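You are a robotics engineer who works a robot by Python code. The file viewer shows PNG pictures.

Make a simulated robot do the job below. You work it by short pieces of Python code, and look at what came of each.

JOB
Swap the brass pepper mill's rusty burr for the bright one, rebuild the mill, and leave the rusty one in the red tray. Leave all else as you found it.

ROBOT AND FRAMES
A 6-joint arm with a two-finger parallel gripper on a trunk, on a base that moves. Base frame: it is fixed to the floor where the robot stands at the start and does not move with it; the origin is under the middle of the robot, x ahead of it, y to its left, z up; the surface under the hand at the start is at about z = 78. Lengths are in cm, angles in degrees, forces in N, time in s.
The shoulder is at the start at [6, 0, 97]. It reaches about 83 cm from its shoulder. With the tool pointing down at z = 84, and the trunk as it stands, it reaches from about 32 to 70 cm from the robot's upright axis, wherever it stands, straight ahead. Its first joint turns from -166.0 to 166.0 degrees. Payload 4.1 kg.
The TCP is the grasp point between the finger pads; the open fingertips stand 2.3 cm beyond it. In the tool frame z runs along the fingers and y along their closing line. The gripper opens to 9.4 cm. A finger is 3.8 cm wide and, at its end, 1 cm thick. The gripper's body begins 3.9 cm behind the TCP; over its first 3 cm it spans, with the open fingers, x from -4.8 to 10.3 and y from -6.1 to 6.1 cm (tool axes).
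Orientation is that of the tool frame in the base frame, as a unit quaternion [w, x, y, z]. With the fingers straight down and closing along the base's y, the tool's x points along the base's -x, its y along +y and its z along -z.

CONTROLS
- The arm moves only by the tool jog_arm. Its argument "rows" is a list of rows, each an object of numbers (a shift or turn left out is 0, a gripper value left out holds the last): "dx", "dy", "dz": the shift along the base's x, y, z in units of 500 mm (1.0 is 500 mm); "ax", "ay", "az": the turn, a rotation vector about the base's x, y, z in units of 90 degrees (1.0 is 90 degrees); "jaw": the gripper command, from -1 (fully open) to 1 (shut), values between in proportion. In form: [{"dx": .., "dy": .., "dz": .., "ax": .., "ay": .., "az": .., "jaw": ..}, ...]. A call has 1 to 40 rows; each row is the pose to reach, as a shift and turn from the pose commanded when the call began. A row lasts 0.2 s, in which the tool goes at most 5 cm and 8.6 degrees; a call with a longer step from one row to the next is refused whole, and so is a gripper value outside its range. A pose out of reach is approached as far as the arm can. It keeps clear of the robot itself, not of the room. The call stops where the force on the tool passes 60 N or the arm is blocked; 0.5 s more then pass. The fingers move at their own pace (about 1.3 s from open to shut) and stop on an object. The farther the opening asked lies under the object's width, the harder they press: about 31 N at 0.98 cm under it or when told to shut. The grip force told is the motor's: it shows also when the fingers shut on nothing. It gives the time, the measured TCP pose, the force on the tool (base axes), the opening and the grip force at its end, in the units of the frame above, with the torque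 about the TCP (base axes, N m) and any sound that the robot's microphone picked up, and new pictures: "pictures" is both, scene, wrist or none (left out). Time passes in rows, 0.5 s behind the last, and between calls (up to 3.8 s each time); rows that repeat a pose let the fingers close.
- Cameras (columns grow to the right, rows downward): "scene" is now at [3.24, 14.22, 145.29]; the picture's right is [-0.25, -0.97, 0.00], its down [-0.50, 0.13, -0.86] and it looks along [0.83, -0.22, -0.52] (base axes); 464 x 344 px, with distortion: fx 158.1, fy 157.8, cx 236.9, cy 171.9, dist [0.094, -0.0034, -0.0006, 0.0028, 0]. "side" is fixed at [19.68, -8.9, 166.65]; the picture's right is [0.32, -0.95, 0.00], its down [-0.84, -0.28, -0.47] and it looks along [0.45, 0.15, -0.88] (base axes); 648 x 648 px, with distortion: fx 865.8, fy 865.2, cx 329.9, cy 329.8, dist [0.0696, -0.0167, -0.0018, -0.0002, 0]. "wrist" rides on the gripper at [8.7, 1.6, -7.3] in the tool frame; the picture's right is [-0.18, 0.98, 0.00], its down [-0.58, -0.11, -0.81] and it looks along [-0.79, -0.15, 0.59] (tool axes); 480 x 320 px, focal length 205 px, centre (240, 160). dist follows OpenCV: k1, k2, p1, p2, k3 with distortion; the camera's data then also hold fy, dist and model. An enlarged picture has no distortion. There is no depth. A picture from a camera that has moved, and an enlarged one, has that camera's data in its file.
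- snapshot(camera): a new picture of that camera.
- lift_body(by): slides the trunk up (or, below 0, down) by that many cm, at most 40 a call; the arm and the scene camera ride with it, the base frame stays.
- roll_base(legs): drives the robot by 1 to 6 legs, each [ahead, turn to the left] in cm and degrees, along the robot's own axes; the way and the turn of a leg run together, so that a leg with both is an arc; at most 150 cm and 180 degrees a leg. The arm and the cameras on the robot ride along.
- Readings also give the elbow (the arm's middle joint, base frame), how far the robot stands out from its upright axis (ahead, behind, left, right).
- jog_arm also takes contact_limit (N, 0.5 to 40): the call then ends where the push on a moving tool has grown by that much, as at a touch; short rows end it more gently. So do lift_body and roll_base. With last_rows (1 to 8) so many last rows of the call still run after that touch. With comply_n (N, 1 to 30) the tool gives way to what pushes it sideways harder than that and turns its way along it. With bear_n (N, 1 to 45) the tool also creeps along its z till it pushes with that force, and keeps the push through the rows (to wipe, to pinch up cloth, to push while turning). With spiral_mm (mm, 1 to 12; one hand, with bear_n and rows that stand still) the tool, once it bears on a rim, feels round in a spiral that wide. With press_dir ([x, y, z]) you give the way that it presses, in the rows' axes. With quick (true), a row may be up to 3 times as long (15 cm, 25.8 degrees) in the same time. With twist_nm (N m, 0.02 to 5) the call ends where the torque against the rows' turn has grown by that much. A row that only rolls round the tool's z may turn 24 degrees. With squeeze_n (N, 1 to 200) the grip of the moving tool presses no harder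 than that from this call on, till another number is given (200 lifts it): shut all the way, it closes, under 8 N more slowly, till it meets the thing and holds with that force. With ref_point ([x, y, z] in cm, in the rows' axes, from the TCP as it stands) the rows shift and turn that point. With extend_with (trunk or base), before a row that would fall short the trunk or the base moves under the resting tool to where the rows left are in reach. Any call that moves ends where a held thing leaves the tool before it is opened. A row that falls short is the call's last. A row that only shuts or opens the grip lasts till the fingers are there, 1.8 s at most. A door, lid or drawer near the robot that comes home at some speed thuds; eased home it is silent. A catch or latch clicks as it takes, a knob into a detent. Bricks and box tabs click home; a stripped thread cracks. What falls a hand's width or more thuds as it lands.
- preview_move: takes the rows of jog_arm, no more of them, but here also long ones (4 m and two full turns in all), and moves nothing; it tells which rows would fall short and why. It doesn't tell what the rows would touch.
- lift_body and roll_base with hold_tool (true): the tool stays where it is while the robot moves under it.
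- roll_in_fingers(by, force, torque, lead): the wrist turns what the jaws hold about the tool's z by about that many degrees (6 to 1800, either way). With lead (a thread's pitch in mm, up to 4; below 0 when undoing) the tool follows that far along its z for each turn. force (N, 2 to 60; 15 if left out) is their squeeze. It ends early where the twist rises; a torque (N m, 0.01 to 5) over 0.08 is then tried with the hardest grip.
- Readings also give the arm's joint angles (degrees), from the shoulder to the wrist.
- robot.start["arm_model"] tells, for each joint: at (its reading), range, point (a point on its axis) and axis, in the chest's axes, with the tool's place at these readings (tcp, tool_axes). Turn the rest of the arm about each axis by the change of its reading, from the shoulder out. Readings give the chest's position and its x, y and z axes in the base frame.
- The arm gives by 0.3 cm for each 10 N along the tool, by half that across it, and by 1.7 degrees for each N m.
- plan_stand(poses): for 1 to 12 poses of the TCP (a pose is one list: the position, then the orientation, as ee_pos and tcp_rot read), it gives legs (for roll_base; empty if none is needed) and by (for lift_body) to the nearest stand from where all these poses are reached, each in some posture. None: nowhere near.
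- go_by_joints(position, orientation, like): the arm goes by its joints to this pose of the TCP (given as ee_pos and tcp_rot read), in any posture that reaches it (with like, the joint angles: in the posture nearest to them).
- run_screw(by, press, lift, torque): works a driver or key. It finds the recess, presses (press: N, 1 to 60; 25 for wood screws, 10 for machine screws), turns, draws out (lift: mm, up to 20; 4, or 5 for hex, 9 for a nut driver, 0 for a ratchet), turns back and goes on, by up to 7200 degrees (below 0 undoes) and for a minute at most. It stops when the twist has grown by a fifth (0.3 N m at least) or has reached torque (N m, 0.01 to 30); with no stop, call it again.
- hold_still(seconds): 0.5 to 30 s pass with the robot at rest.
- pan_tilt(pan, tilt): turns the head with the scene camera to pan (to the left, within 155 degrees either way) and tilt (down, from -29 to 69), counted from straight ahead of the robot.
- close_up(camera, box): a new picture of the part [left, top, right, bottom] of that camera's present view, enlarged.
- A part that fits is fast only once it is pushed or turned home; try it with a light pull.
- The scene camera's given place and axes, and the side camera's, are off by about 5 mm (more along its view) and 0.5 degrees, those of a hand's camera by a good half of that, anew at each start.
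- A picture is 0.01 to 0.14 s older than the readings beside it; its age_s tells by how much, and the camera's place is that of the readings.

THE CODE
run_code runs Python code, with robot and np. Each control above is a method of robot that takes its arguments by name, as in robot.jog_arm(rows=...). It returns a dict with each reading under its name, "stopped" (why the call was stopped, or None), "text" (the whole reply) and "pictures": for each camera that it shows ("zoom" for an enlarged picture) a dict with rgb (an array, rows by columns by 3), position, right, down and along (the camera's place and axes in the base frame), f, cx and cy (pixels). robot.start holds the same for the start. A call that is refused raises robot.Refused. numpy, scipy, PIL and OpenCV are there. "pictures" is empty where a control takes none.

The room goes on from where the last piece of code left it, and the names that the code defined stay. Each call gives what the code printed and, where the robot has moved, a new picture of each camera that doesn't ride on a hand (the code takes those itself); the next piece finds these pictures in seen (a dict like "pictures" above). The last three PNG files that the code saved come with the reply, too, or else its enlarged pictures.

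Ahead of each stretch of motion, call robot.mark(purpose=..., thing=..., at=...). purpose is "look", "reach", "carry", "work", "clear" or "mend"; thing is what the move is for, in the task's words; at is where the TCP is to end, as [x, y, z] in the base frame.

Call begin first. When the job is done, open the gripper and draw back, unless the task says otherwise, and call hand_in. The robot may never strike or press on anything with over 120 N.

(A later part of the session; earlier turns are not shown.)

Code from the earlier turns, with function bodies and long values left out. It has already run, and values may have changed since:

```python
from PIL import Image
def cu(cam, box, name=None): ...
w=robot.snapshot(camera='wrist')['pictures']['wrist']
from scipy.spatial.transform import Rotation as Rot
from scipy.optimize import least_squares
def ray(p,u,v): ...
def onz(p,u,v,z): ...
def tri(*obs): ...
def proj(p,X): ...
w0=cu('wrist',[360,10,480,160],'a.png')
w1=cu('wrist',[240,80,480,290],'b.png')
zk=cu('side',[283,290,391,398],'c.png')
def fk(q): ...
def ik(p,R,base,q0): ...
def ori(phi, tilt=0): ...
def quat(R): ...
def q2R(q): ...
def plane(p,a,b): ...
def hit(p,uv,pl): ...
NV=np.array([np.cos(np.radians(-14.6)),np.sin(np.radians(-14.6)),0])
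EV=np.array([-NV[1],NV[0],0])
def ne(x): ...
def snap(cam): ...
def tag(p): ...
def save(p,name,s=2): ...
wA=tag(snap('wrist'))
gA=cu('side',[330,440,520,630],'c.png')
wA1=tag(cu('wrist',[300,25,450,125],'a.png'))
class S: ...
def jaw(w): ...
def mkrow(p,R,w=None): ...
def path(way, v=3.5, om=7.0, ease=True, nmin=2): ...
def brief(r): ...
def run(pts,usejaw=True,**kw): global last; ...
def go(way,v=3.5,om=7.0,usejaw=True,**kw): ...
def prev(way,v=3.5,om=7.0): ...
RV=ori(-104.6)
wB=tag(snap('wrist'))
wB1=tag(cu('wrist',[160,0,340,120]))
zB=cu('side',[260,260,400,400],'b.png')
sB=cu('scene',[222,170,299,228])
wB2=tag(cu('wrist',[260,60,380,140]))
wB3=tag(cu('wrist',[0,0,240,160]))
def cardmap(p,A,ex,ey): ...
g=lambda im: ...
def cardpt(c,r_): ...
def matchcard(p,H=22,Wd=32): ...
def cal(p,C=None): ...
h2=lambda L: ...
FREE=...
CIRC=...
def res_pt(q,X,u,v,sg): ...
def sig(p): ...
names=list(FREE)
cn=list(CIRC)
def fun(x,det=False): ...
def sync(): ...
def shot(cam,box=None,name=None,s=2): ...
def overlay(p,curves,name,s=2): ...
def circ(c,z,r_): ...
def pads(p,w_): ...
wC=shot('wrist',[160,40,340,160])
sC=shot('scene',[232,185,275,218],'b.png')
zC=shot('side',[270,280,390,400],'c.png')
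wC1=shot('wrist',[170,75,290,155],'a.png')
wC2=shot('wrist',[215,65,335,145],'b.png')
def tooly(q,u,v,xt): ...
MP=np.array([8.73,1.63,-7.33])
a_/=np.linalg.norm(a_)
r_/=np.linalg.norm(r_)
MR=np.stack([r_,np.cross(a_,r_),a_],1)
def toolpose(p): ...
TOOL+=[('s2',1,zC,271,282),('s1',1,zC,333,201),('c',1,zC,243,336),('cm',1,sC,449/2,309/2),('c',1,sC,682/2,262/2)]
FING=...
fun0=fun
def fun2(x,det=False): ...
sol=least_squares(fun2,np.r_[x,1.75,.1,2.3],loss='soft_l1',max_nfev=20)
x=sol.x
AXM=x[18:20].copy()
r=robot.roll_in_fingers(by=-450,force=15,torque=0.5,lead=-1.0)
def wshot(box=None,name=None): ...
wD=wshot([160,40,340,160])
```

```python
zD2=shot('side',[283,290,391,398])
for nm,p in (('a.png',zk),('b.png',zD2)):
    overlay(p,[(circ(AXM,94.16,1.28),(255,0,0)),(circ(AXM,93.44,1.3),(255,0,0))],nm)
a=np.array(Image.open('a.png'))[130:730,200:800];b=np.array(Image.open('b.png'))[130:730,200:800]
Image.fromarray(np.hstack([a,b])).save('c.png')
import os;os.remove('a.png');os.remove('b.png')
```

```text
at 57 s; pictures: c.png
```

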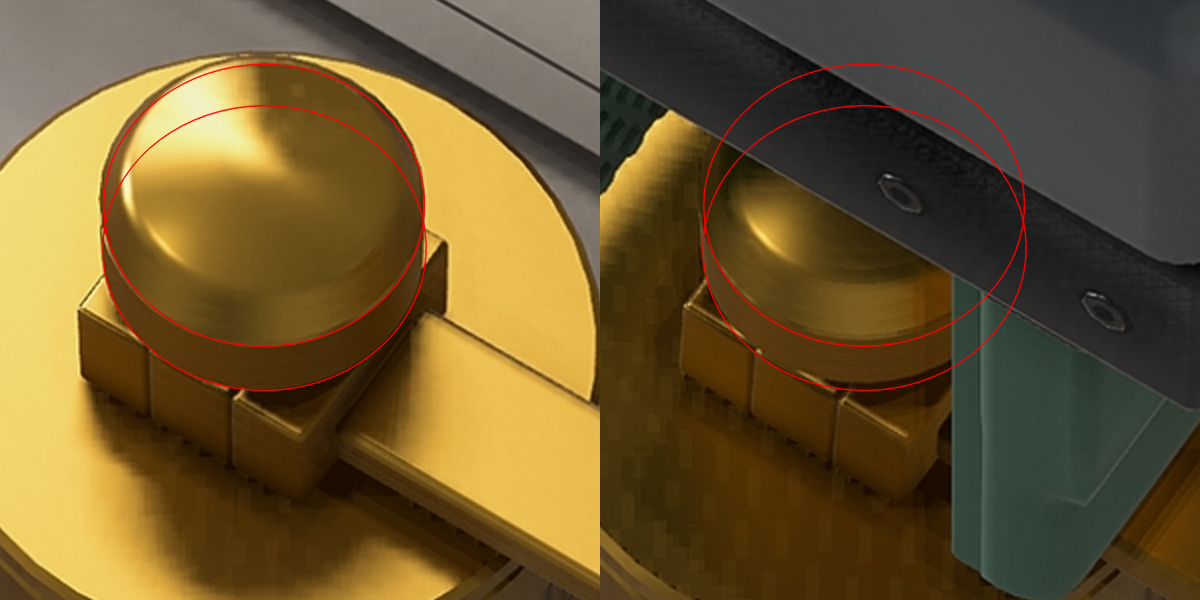

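```python
robot.mark(purpose='work',thing="pepper mill's knob nut",at=[56.9,4.5,96.2])
r=robot.roll_in_fingers(by=-1800,force=15,torque=0.5,lead=-1.0);last=r
print(r['text'])
wE=wshot([160,40,340,160])
print(wE['ee'],np.degrees(np.arctan2(wE['R'][1,0],wE['R'][0,0])))
overlay(wE,[(circ(AXM,94.16,1.28),(255,0,0)),(circ(AXM,93.44,1.3),(255,0,0)),(circ(AXM,91.72,2.76),(0,255,255))],'a.png')
sE=shot('scene',[232,185,275,218],'b.png')
zE=shot('side',[283,290,391,398],'c.png')
```

```text
time_s: 116.2
ee_pos: [57.02, 4.48, 96.3]
tcp_rot: [0.008, 0.888, -0.46, 0.004]
wrist_force: [0.2, 0.2, -0.5]
ft_torque: [0.0, 0.0, -0.03]
grip_width: 2.54
grip_force: 14.1
joint angles: [8.8, 27.6, 0.0, 84.1, -1.0, 68.0, -148.3]
elbow: [27.06, 17.79, 123.25]
trunk travel left (down, up): [-40.0, 19.0]
robot x, y, heading: [5.02, 26.41, -14.9]
stands out: [63.9, 26.1, 27.3, 26.8]
chest position: [4.96, 26.28, 97.07]
chest axes: [[0.9673, -0.2536, 0.0], [0.2536, 0.9673, 0.0], [0.0, 0.0, 1.0]]
head pan, tilt: [-14.6, 31.1]
fingers rolled: -860.0
strokes: 6
stopped: it has come off its thread and is still held
[57.    4.32 96.4 ] -54.69777571002739
at 116 s; pictures: scene, side, a.png, b.png, c.png
```

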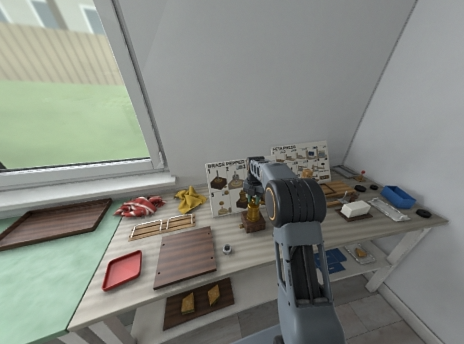

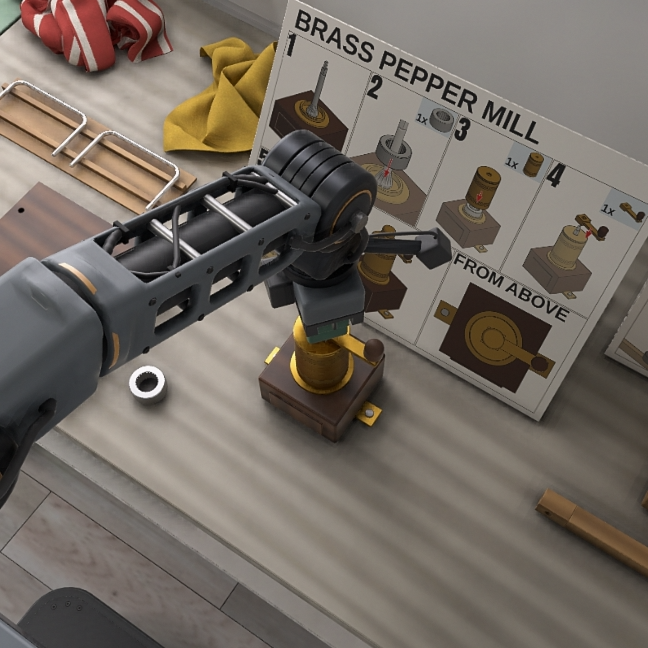

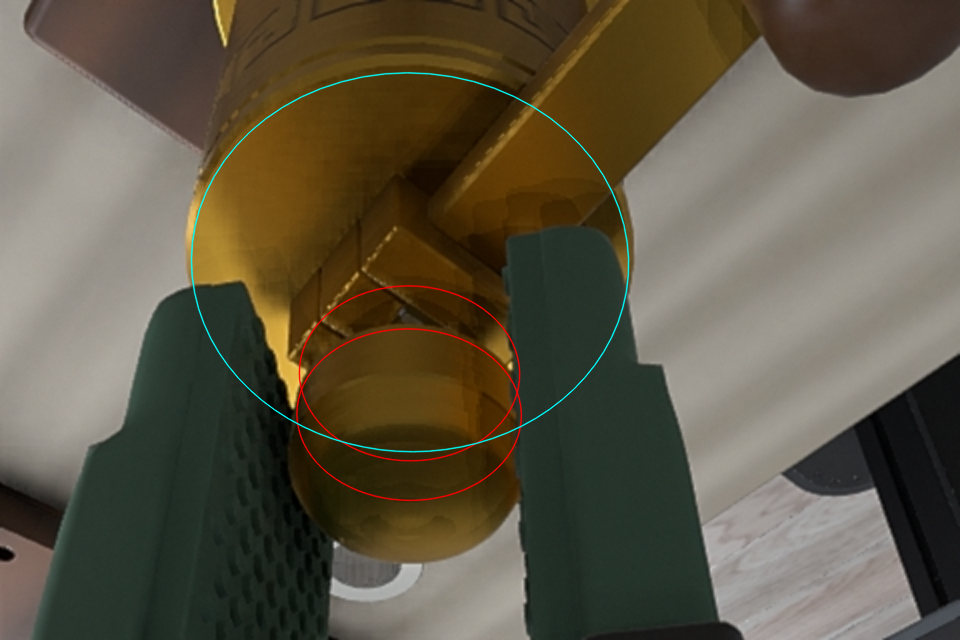

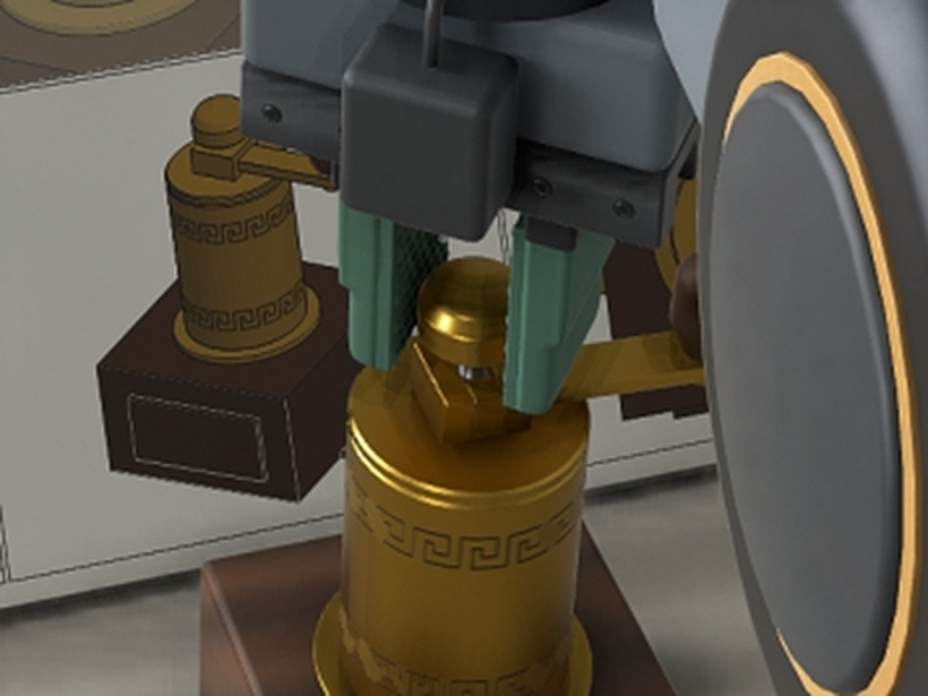

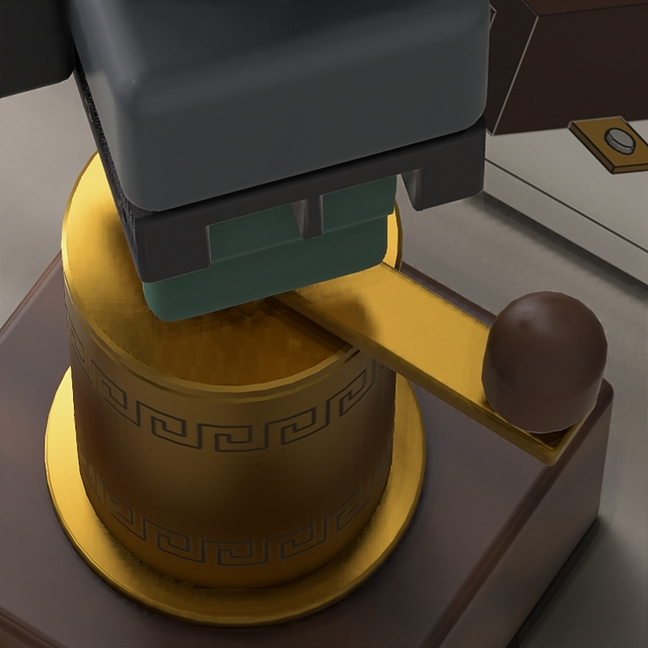

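```python
def P(n,e,z): return n*NV+e*EV+np.array([0,0,z])
NUT_OFF=(np.array(last['ee_pos'])+wE['ee'])/2
sync();S.p=NUT_OFF.copy();S.w=2.54
print(ne(np.r_[AXM,0]))
NUTP=P(42,16,80.3)
robot.mark(purpose='carry',thing="pepper mill's knob nut",at=list(map(float,NUTP)))
go([([56.95,4.45,98.2],ori(-60),2.5),(P(45,16.7,95),ori(-95),2.5),(P(42,16,81.6),RV,2.5)],v=3.2,usejaw=False)
go([(P(42,16,79.8),RV,2.5)],v=0.3,usejaw=False,contact_limit=3)
wF=wshot([160,40,340,160],'a.png')
zF=shot('side',[283,290,391,398],'c.png')
print(wF['ee'])
```

```text
[53.94 18.68  0.  ]
t 119.3 ee [44.69, 4.96, 81.43] err [ 0.01  0.06 -0.17] rot err [-0.2 -0.1  0.1] F [-0.1, 0.3, -0.2] T [-0.01, 0.02, 0.0] w 2.51 gf 29.9 stop None q [15.6, 24.1, 0.0, 119.2, -0.1, 36.6, -105.6]
    joints allow a turn about the tool's z of: [270.0, -60.0]
t 121.1 ee [44.64, 4.97, 80.47] err [0. 0. 0.] rot err [0. 0. 0.] F [0.0, -0.3, 0.2] T [0.01, 0.02, -0.05] w 2.51 gf 30.0 stop stopped in row 7: the force on the tool changed by as much as was asked; the commanded pose now lies on the row's line, as far along as the tool got q [15.7, 25.7, 0.0, 119.0, -0.1, 35.3, -105.9]
    joints allow a turn about the tool's z of: [280.0, -60.0]
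    stopped in row 7: the force on the tool changed by as much as was asked; the commanded pose now lies on the row's line, as far along as the tool got
[44.62  5.   80.46]
at 121 s; pictures: scene, side, a.png, c.png
```

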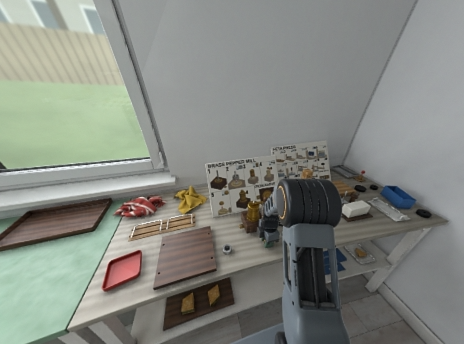

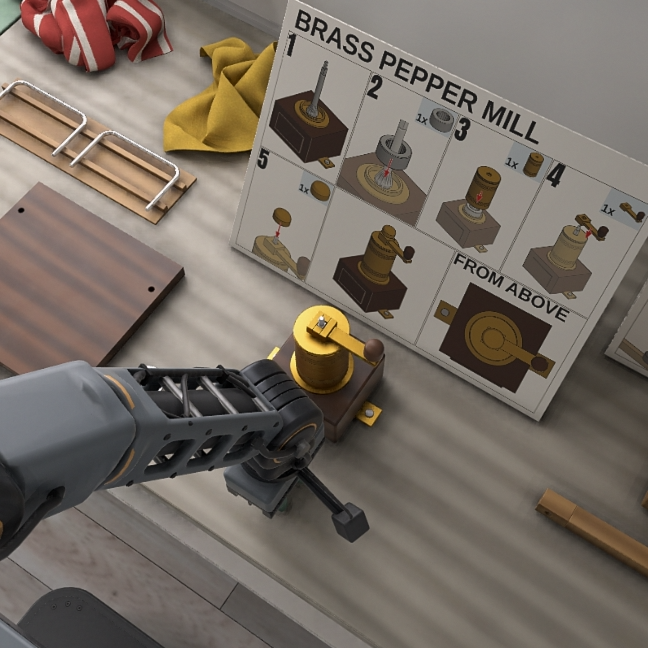

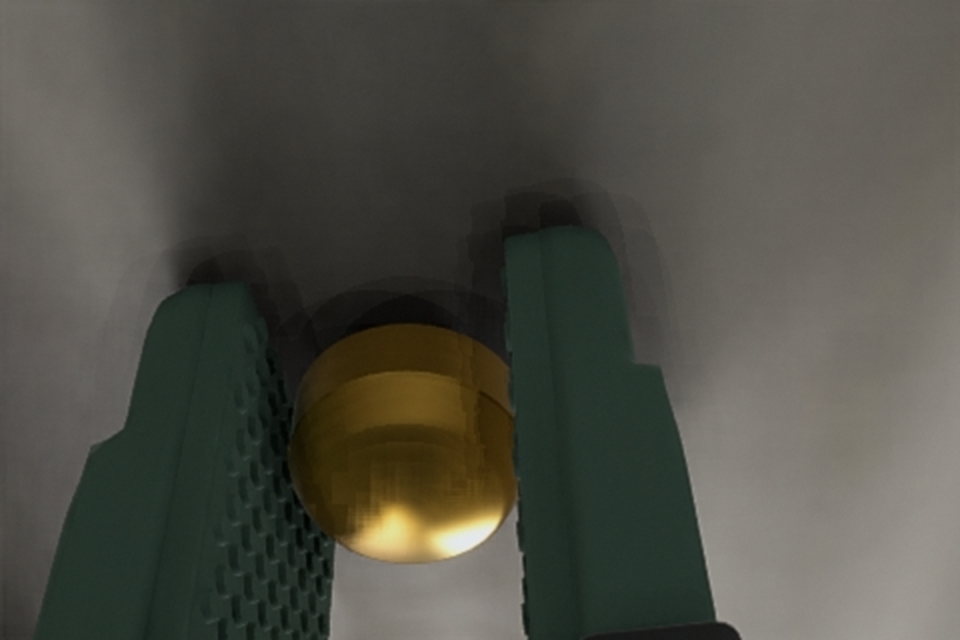

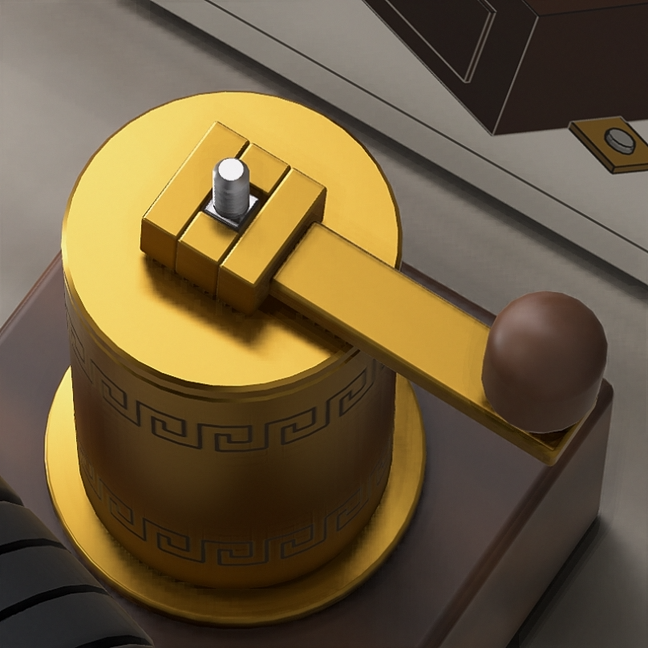

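```python
NUT_SET=(np.array(last['ee_pos'])+wF['ee'])/2
qz=cal(zF)
hc=np.array([onz(qz,u,v,92.95) for u,v in [(141,219),(253,283),(327,188),(216,121)]]);print(hc,hc.mean(0))
hd=lambda d:np.degrees(np.arctan2(d[1],d[0]))
print('hub dir',hd(hc[1]-hc[0]),hd(hc[2]-hc[3]),hd(hc[2]-hc[1])-90,hd(hc[3]-hc[0])-90)
print('arm dir',hd(onz(qz,552,452,92.6)-onz(qz,272,279,92.6)),hd(onz(qz,486,327,92.6)-onz(qz,317,222,92.6)))
for z in (93.8,94,94.2,94.4): print('stud',onz(qz,231,168,z))
S.p=NUT_SET.copy();S.R=RV
robot.mark(purpose='clear',thing="pepper mill's knob nut",at=list(map(float,P(42,16,84))))
run([(S.p+[0,0,0.02],RV,3.4)]*3,squeeze_n=200)
wG=wshot([160,40,340,160],'a.png')
RC=ori(-106.3)
robot.mark(purpose='reach',thing="pepper mill's crank",at=[56.95,4.45,94.35])
go([(P(42,16,85),RV,3.4),(P(44.5,16.5,95.5),RV,3.4),(P(51,18,98.8),RC,3.4),([56.95,4.45,97.3],RC,3.3)],v=3.5)
wH=wshot([160,10,340,130]);print(wH['ee'])
overlay(wH,[(circ(AXM,94.1,.25),(255,0,0)),(np.r_[hc,hc[:1]],(255,0,0)),(circ(AXM,91.72,2.76),(0,255,255))],'b.png')
zH=shot('side',[220,420,328,528],'c.png')
```

```text
[[56.15  5.78 92.95]
 [55.64  3.69 92.95]
 [57.67  3.12 92.95]
 [58.25  5.23 92.95]] [56.93  4.46 92.95]
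hub dir -103.67018464964646 -105.48518769033313 -105.64433314775226 -104.60018415119747
arm dir -105.77742183323944 -106.1560095809885
stud [57.07  4.56 93.8 ]
stud [56.97  4.52 94.  ]
stud [56.87  4.48 94.2 ]
stud [56.77  4.45 94.4 ]
t 122.4 ee [44.64, 4.98, 80.46] err [ 0.01 -0.   -0.03] rot err [0.  0.  0.1] F [0.4, 1.0, -0.4] T [0.01, 0.0, -0.02] w 3.4 gf 0.2 stop None q [15.7, 25.7, 0.0, 119.0, -0.1, 35.3, -105.9]
    mean force: [-0.06, -0.03, -0.42]
    joints allow a turn about the tool's z of: [280.0, -60.0]
t 124.8 ee [56.99, 4.29, 97.37] err [ 0.04 -0.16  0.07] rot err [-0.2  0.1 -0.1] F [0.3, -0.1, 0.2] T [0.02, 0.01, 0.0] w 3.4 gf 0.1 stop None q [9.1, 27.3, 0.0, 82.7, -0.2, 70.1, -97.4]
    joints allow a turn about the tool's z of: [270.0, -70.0]
[56.95  4.34 97.34]
at 125 s; pictures: scene, side, a.png, b.png, c.png
```

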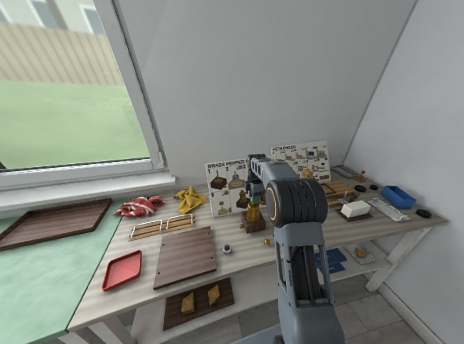

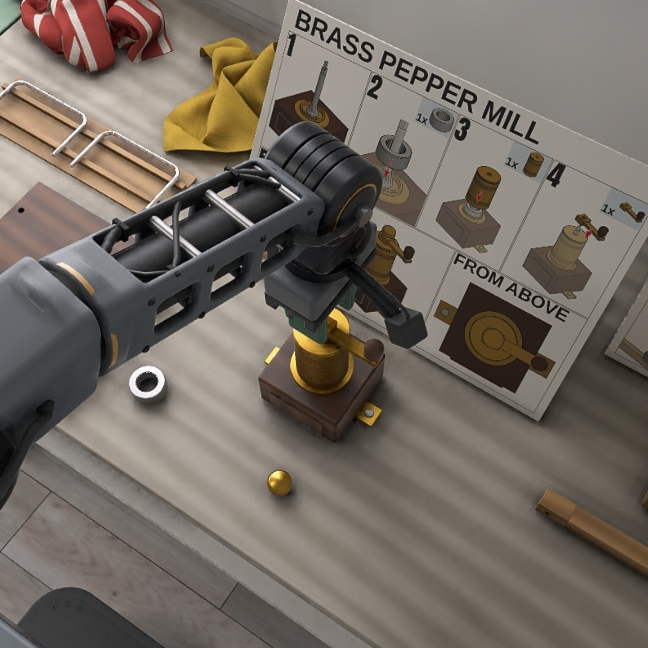

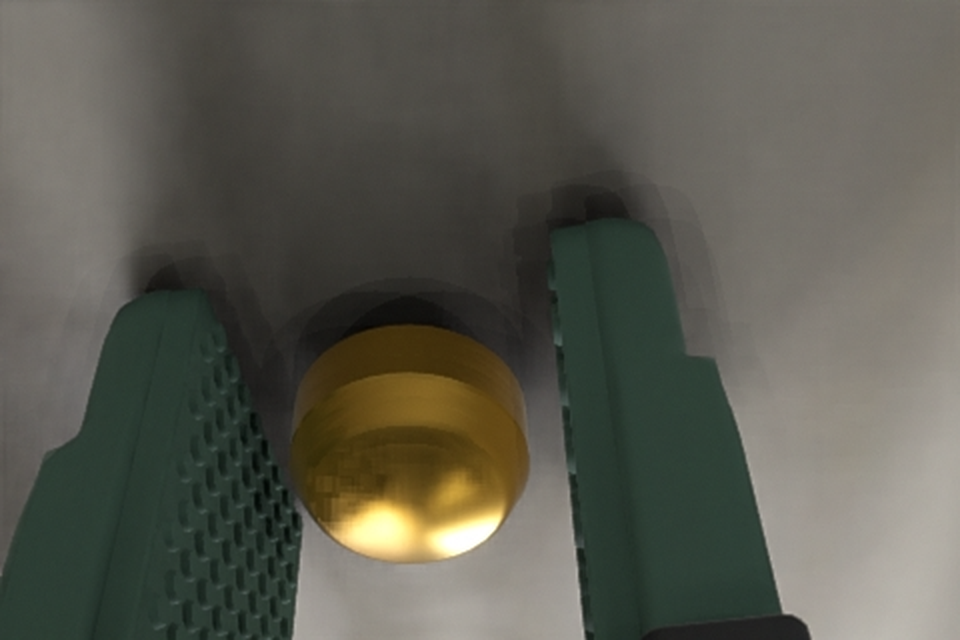

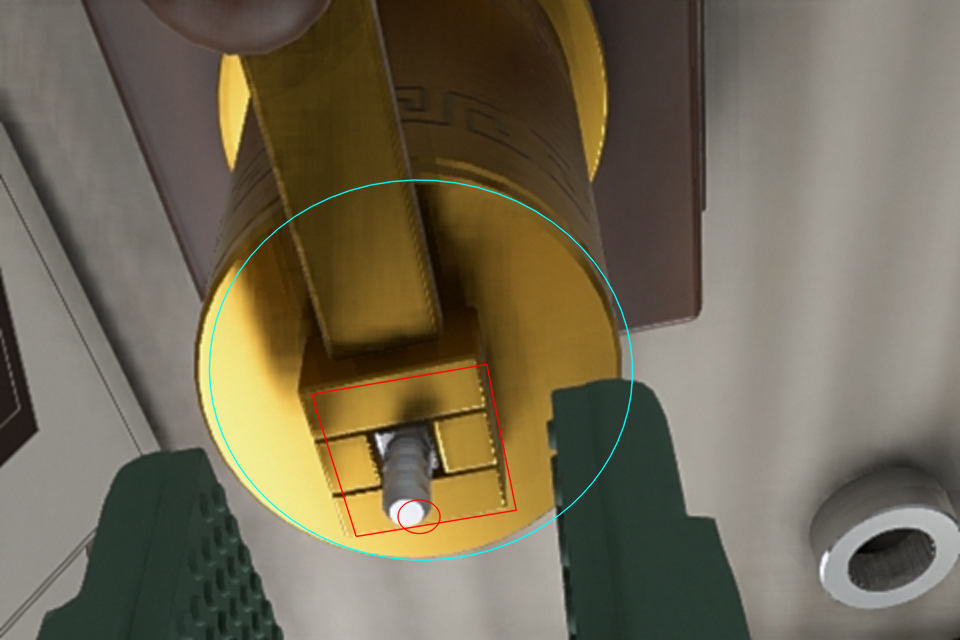

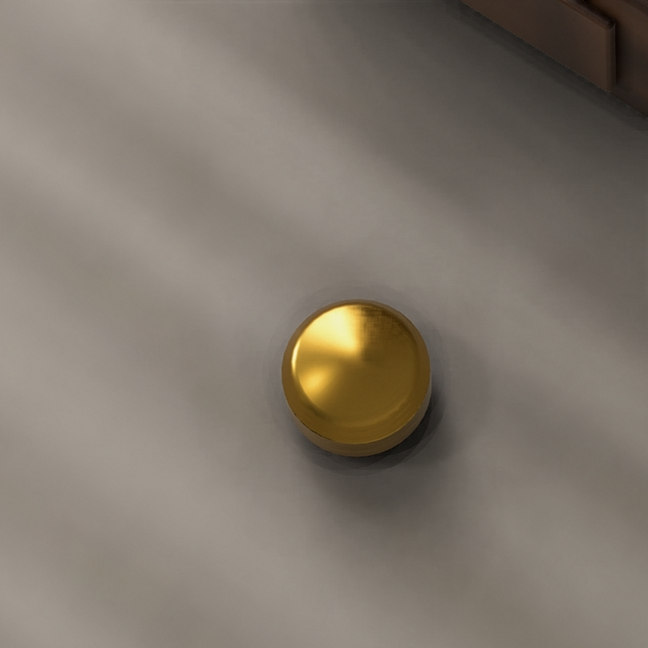

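```python
def tray_(p,u,v):
    q=cal(p);o,d=ray(q,u,v);return q['R'].T@(o-q['ee']),q['R'].T@d
def intool(p,u,v,zt):
    o,d=tray_(p,u,v);return o+d*(zt-o[2])/d[2]
def projt(p,T): return proj(cal(p),p['ee']+np.array(T)@p['R'].T)
wH2=wshot([200,60,290,120],'a.png')
c4=np.array([intool(wH,u/2,v/2,4.4) for u,v in [(301,391),(478,362),(507,509),(347,536)]]);print(c4,c4.mean(0))
print('arm',hd(intool(wH,246/2,58/2,4.7)-intool(wH,331/2,356/2,4.7)),hd(intool(wH,377/2,2/2,4.7)-intool(wH,441/2,330/2,4.7)))
for zt in (3.1,3.25,3.4): print(intool(wH,411/2,514/2,zt))
```

```text
[[ 1.01 -1.15  4.4 ]
 [ 1.02  0.97  4.4 ]
 [-1.15  1.05  4.4 ]
 [-1.22 -1.13  4.4 ]] [-0.08 -0.06  4.4 ]
arm -0.4849322252848894 -0.6117122387248726
[0.03 0.01 3.1 ]
[-0.09 -0.01  3.25]
[-0.21 -0.04  3.4 ]
at 125 s; pictures: a.png
```

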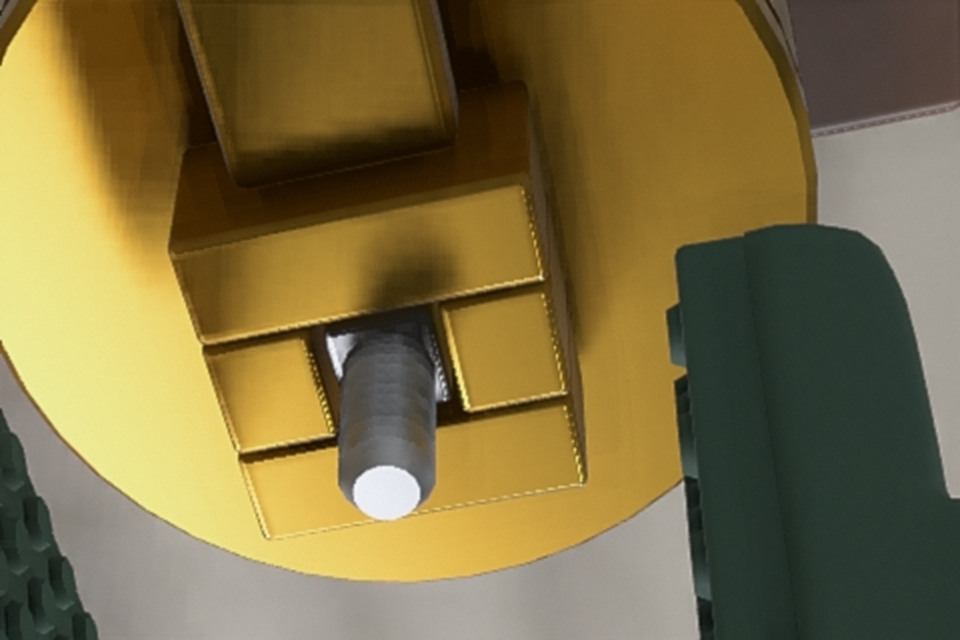

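```python
RC=ori(-105.5)
tgt=S.p+wH['R']@np.array([-0.08,-0.04,0]);tgt[2]=94.33
go([(tgt+[0,0,1.5],RC,3.2),(tgt,RC,3.0)],v=1.2)
run([(tgt,RC,0.0)]*2)
CR_GRIP=(S.p.copy(),S.R.copy())
wI=wshot([160,40,340,160],'a.png');wI2=wshot([195,70,285,130],'b.png');print(wI['ee'])
```

```text
t 126.2 ee [57.04, 4.5, 94.22] err [ 0.03 -0.02 -0.11] rot err [-0.1  0.2  0.2] F [0.4, 1.2, 0.6] T [0.03, 0.03, -0.02] w 3.01 gf 0.1 stop None q [9.0, 28.9, 0.0, 85.4, -0.2, 65.7, -98.3]
    joints allow a turn about the tool's z of: [270.0, -70.0]
t 127.2 ee [57.04, 4.5, 94.22] err [ 0.03 -0.02 -0.11] rot err [-0.1  0.1  0.2] F [-0.2, 0.4, -0.4] T [0.04, -0.02, -0.03] w 2.17 gf 30.8 stop None q [9.0, 28.9, 0.0, 85.4, -0.1, 65.7, -98.4]
    mean force: [0.13, -0.2, -0.13]
    joints allow a turn about the tool's z of: [270.0, -70.0]
[56.97  4.43 94.38]
at 127 s; pictures: scene, side, a.png, b.png
```

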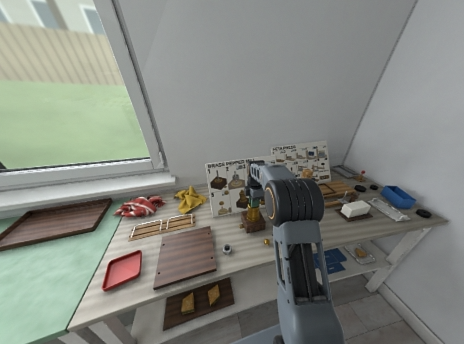

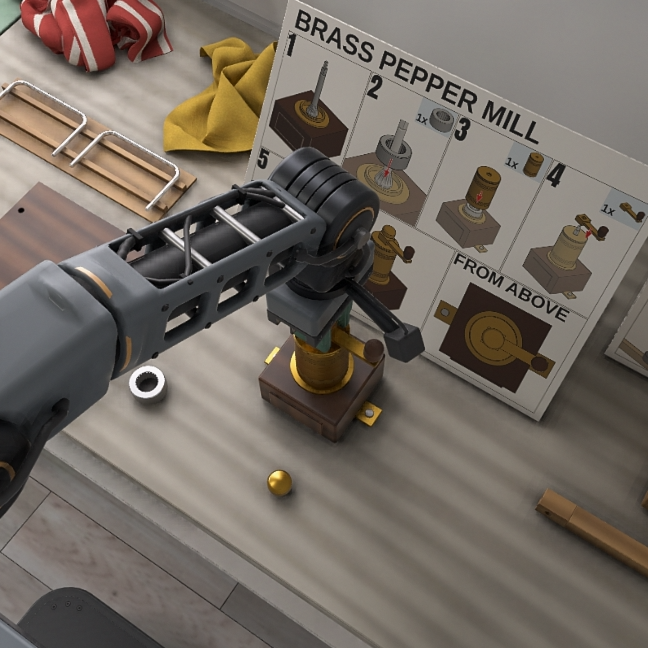

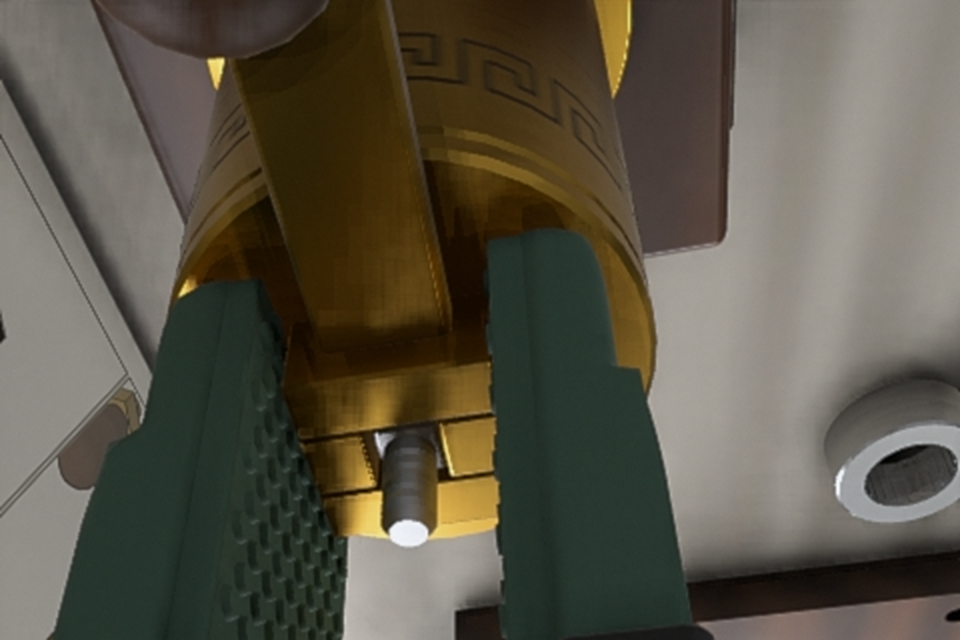

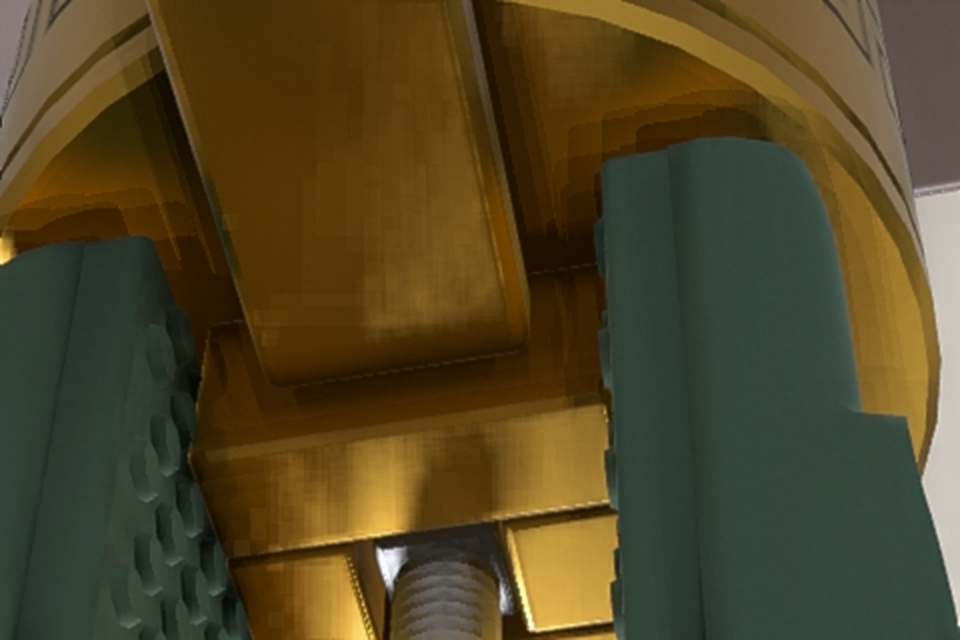

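```python
wI3=wshot([195,90,285,150])
robot.mark(purpose='carry',thing="pepper mill's crank",at=list(map(float,P(43,7.5,80.6))))
r=go([(tgt+[0,0,3.0],RC,0)],v=0.7,contact_limit=8)
wJ=wshot([160,40,340,160],'a.png')
if not r['stopped']:
    go([(tgt+[-2,-1.5,4.2],RC,0),(P(44.5,9,93),RC,0),(P(43,7.5,81.9),RC,0)],v=3.2)
    go([(P(43,7.5,80.0),RC,0)],v=0.3,contact_limit=3)
    wK=wshot([160,40,340,160],'b.png');print(wK['ee'])
    zK=shot('side',[283,290,391,398],'c.png')
```

```text
t 129.0 ee [57.12, 4.57, 97.2] err [ 0.11  0.05 -0.13] rot err [-0.1  0.1  0.2] F [-0.2, 0.6, -1.0] T [0.02, 0.0, 0.02] w 2.17 gf 31.1 stop None q [9.0, 27.3, 0.0, 82.5, -0.1, 70.2, -98.3]
    joints allow a turn about the tool's z of: [270.0, -70.0]
t 131.6 ee [43.48, -3.63, 81.82] err [-0.02 -0.05 -0.08] rot err [-0.1  0.1  0.2] F [0.4, -0.6, 0.1] T [0.0, -0.03, 0.0] w 2.17 gf 31.0 stop None q [26.3, 29.2, 0.0, 109.6, -0.2, 41.1, -115.6]
    joints allow a turn about the tool's z of: [280.0, -50.0]
t 133.5 ee [43.55, -3.73, 80.83] err [0. 0. 0.] rot err [0. 0. 0.] F [-0.9, -0.4, -0.5] T [0.01, -0.04, 0.02] w 2.17 gf 31.2 stop stopped in row 7: the force on the tool changed by as much as was asked; the commanded pose now lies on the row's line, as far along as the tool got q [26.3, 30.4, 0.0, 109.7, -0.2, 39.9, -115.6]
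    joints allow a turn about the tool's z of: [280.0, -50.0]
    stopped in row 7: the force on the tool changed by as much as was asked; the commanded pose now lies on the row's line, as far along as the tool got
[43.63 -3.71 80.88]
at 134 s; pictures: scene, side, a.png, b.png, c.png
```

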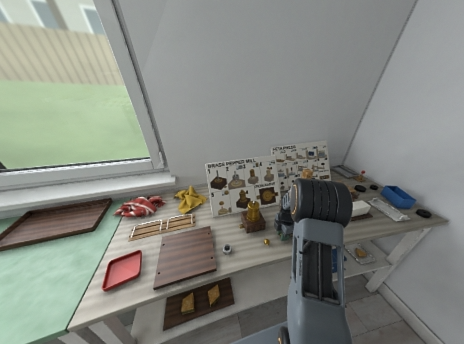

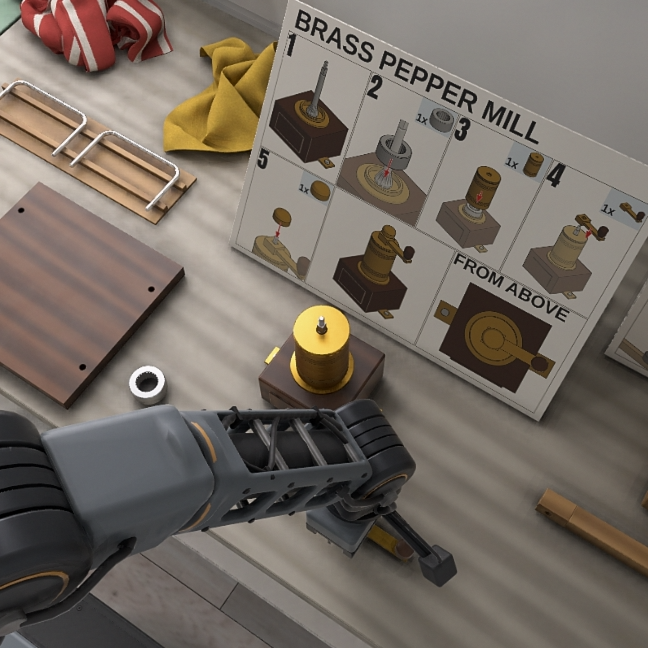

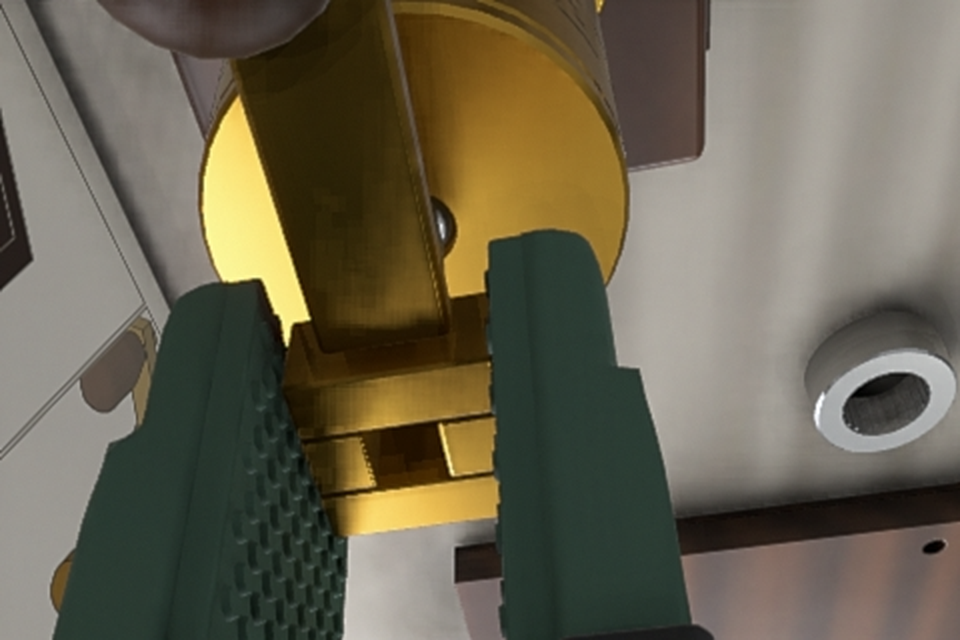

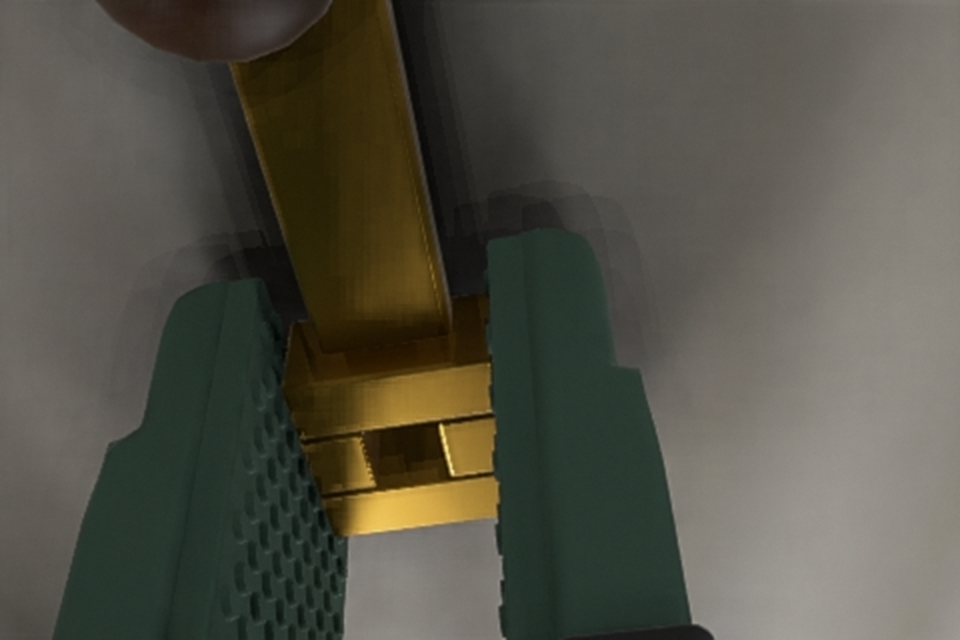

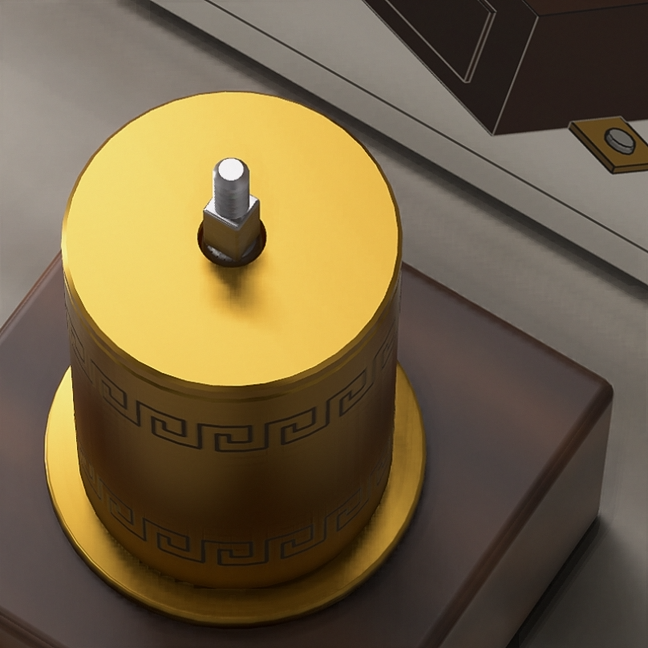

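```python
S.p=P(43,7.5,(last['ee_pos'][2]+wK['ee'][2])/2);S.R=RC
CR_SET=S.p.copy()
robot.mark(purpose='clear',thing="pepper mill's crank",at=list(map(float,P(43,7.5,85))))
run([(S.p.copy(),RC,3.2)]*3)
wL=wshot([160,40,340,160],'a.png')
AXC=CR_GRIP[0][:2].copy()
robot.mark(purpose='reach',thing="pepper mill's brass body",at=[float(AXC[0]),float(AXC[1]),91.3])
go([(P(43,7.5,85.5),RC,3.6),(P(45.5,10.5,95),RC,6.2),(P(51.5,16.5,98.6),RC,7.0),(np.r_[AXC,96.3],RC,7.0)],v=3.5)
wM=wshot([150,10,350,143],'b.png');print(wM['ee'])
zM=shot('side',[325,490,433,598],'c.png')
```

```text
t 134.7 ee [43.55, -3.72, 80.83] err [ 0.05 -0.14 -0.02] rot err [-0.1  0.1  0.2] F [-0.2, 0.3, 0.0] T [0.05, 0.02, -0.02] w 3.17 gf 0.1 stop None q [26.3, 30.4, 0.0, 109.7, -0.2, 39.9, -115.5]
    mean force: [-0.06, 0.13, -0.16]
    joints allow a turn about the tool's z of: [280.0, -50.0]
t 137.9 ee [57.22, 4.39, 96.33] err [ 0.21 -0.13  0.03] rot err [0.  0.  0.1] F [-0.4, 0.3, -0.4] T [0.0, 0.0, 0.0] w 7.04 gf 0.0 stop None q [9.0, 27.9, 0.0, 83.5, 0.1, 68.6, -98.4]
    joints allow a turn about the tool's z of: [270.0, -70.0]
[57.08  4.48 96.28]
at 138 s; pictures: scene, side, a.png, b.png, c.png
```

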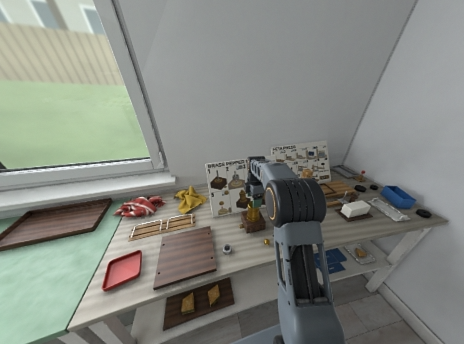

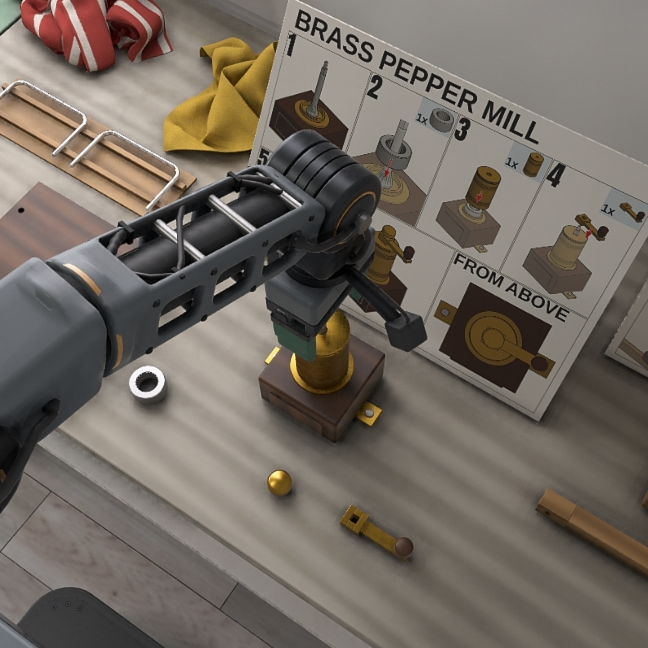

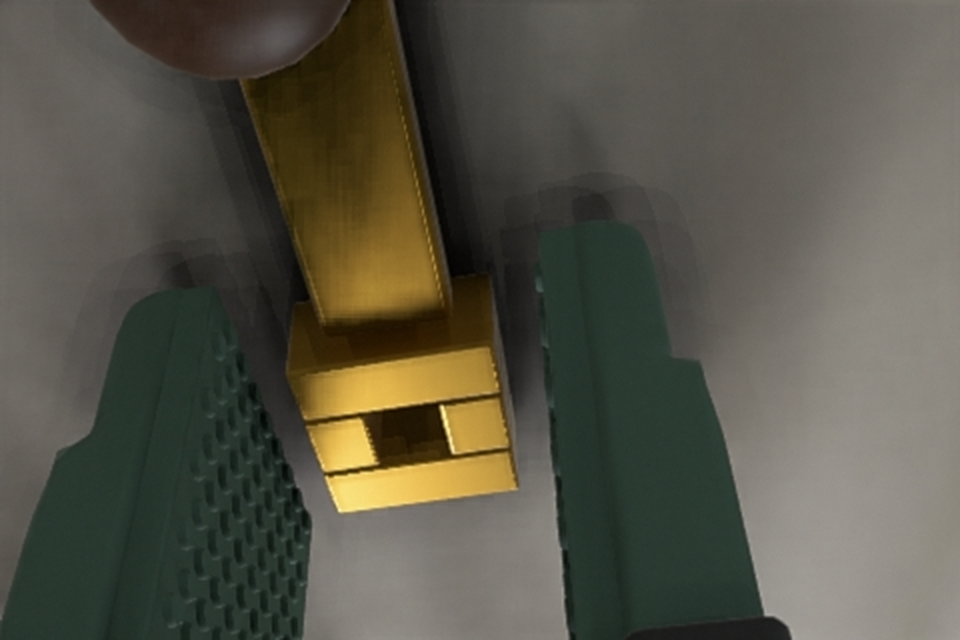

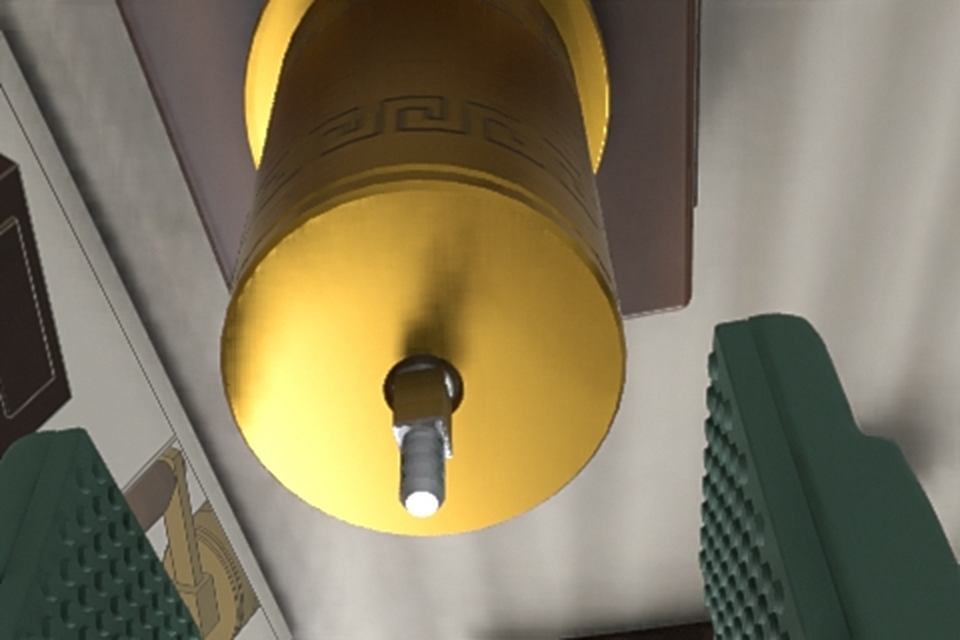

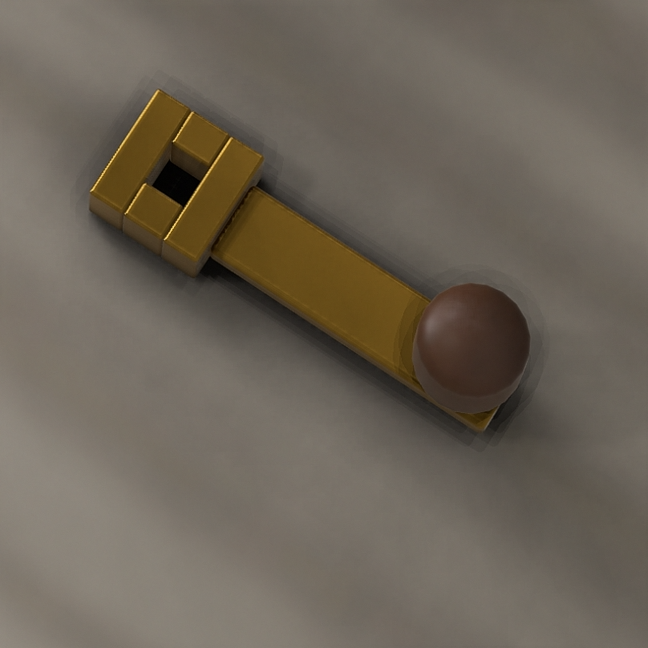

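```python
wM2=wshot([215,70,275,125],'a.png')
def fitc(p,L,zt):
    X=np.array([intool(p,u,v,zt)[:2] for u,v in L])
    s=least_squares(lambda c:np.linalg.norm(X-c[:2],axis=1)-c[2],np.r_[X.mean(0),1]);return s.x.round(3),np.abs(s.fun).max().round(3)
L=h2([(222,360),(232,410),(265,465),(330,514),(420,536),(510,519),(580,468),(617,405),(626,355),(300,222),(420,182),(520,203),(590,260)])
for zt in (4.4,4.5,4.6): print(zt,fitc(wM,L,zt))
for zt in (2.1,2.2,2.3): print(intool(wM,211,251.5,zt))
print('hole',intool(wM,212,193.5,4.5))
print('ref stud',intool(wI,409/2,532/2,0.23))
```

```text
4.4 (array([0.25, 0.12, 2.7 ]), np.float64(0.036))
4.5 (array([0.18, 0.1 , 2.73]), np.float64(0.037))
4.6 (array([0.11, 0.09, 2.75]), np.float64(0.037))
[0.23 0.11 2.1 ]
[0.14 0.1  2.2 ]
[0.06 0.08 2.3 ]
hole [0.19 0.11 4.5 ]
ref stud [0.13 0.05 0.23]
at 138 s; pictures: a.png
```

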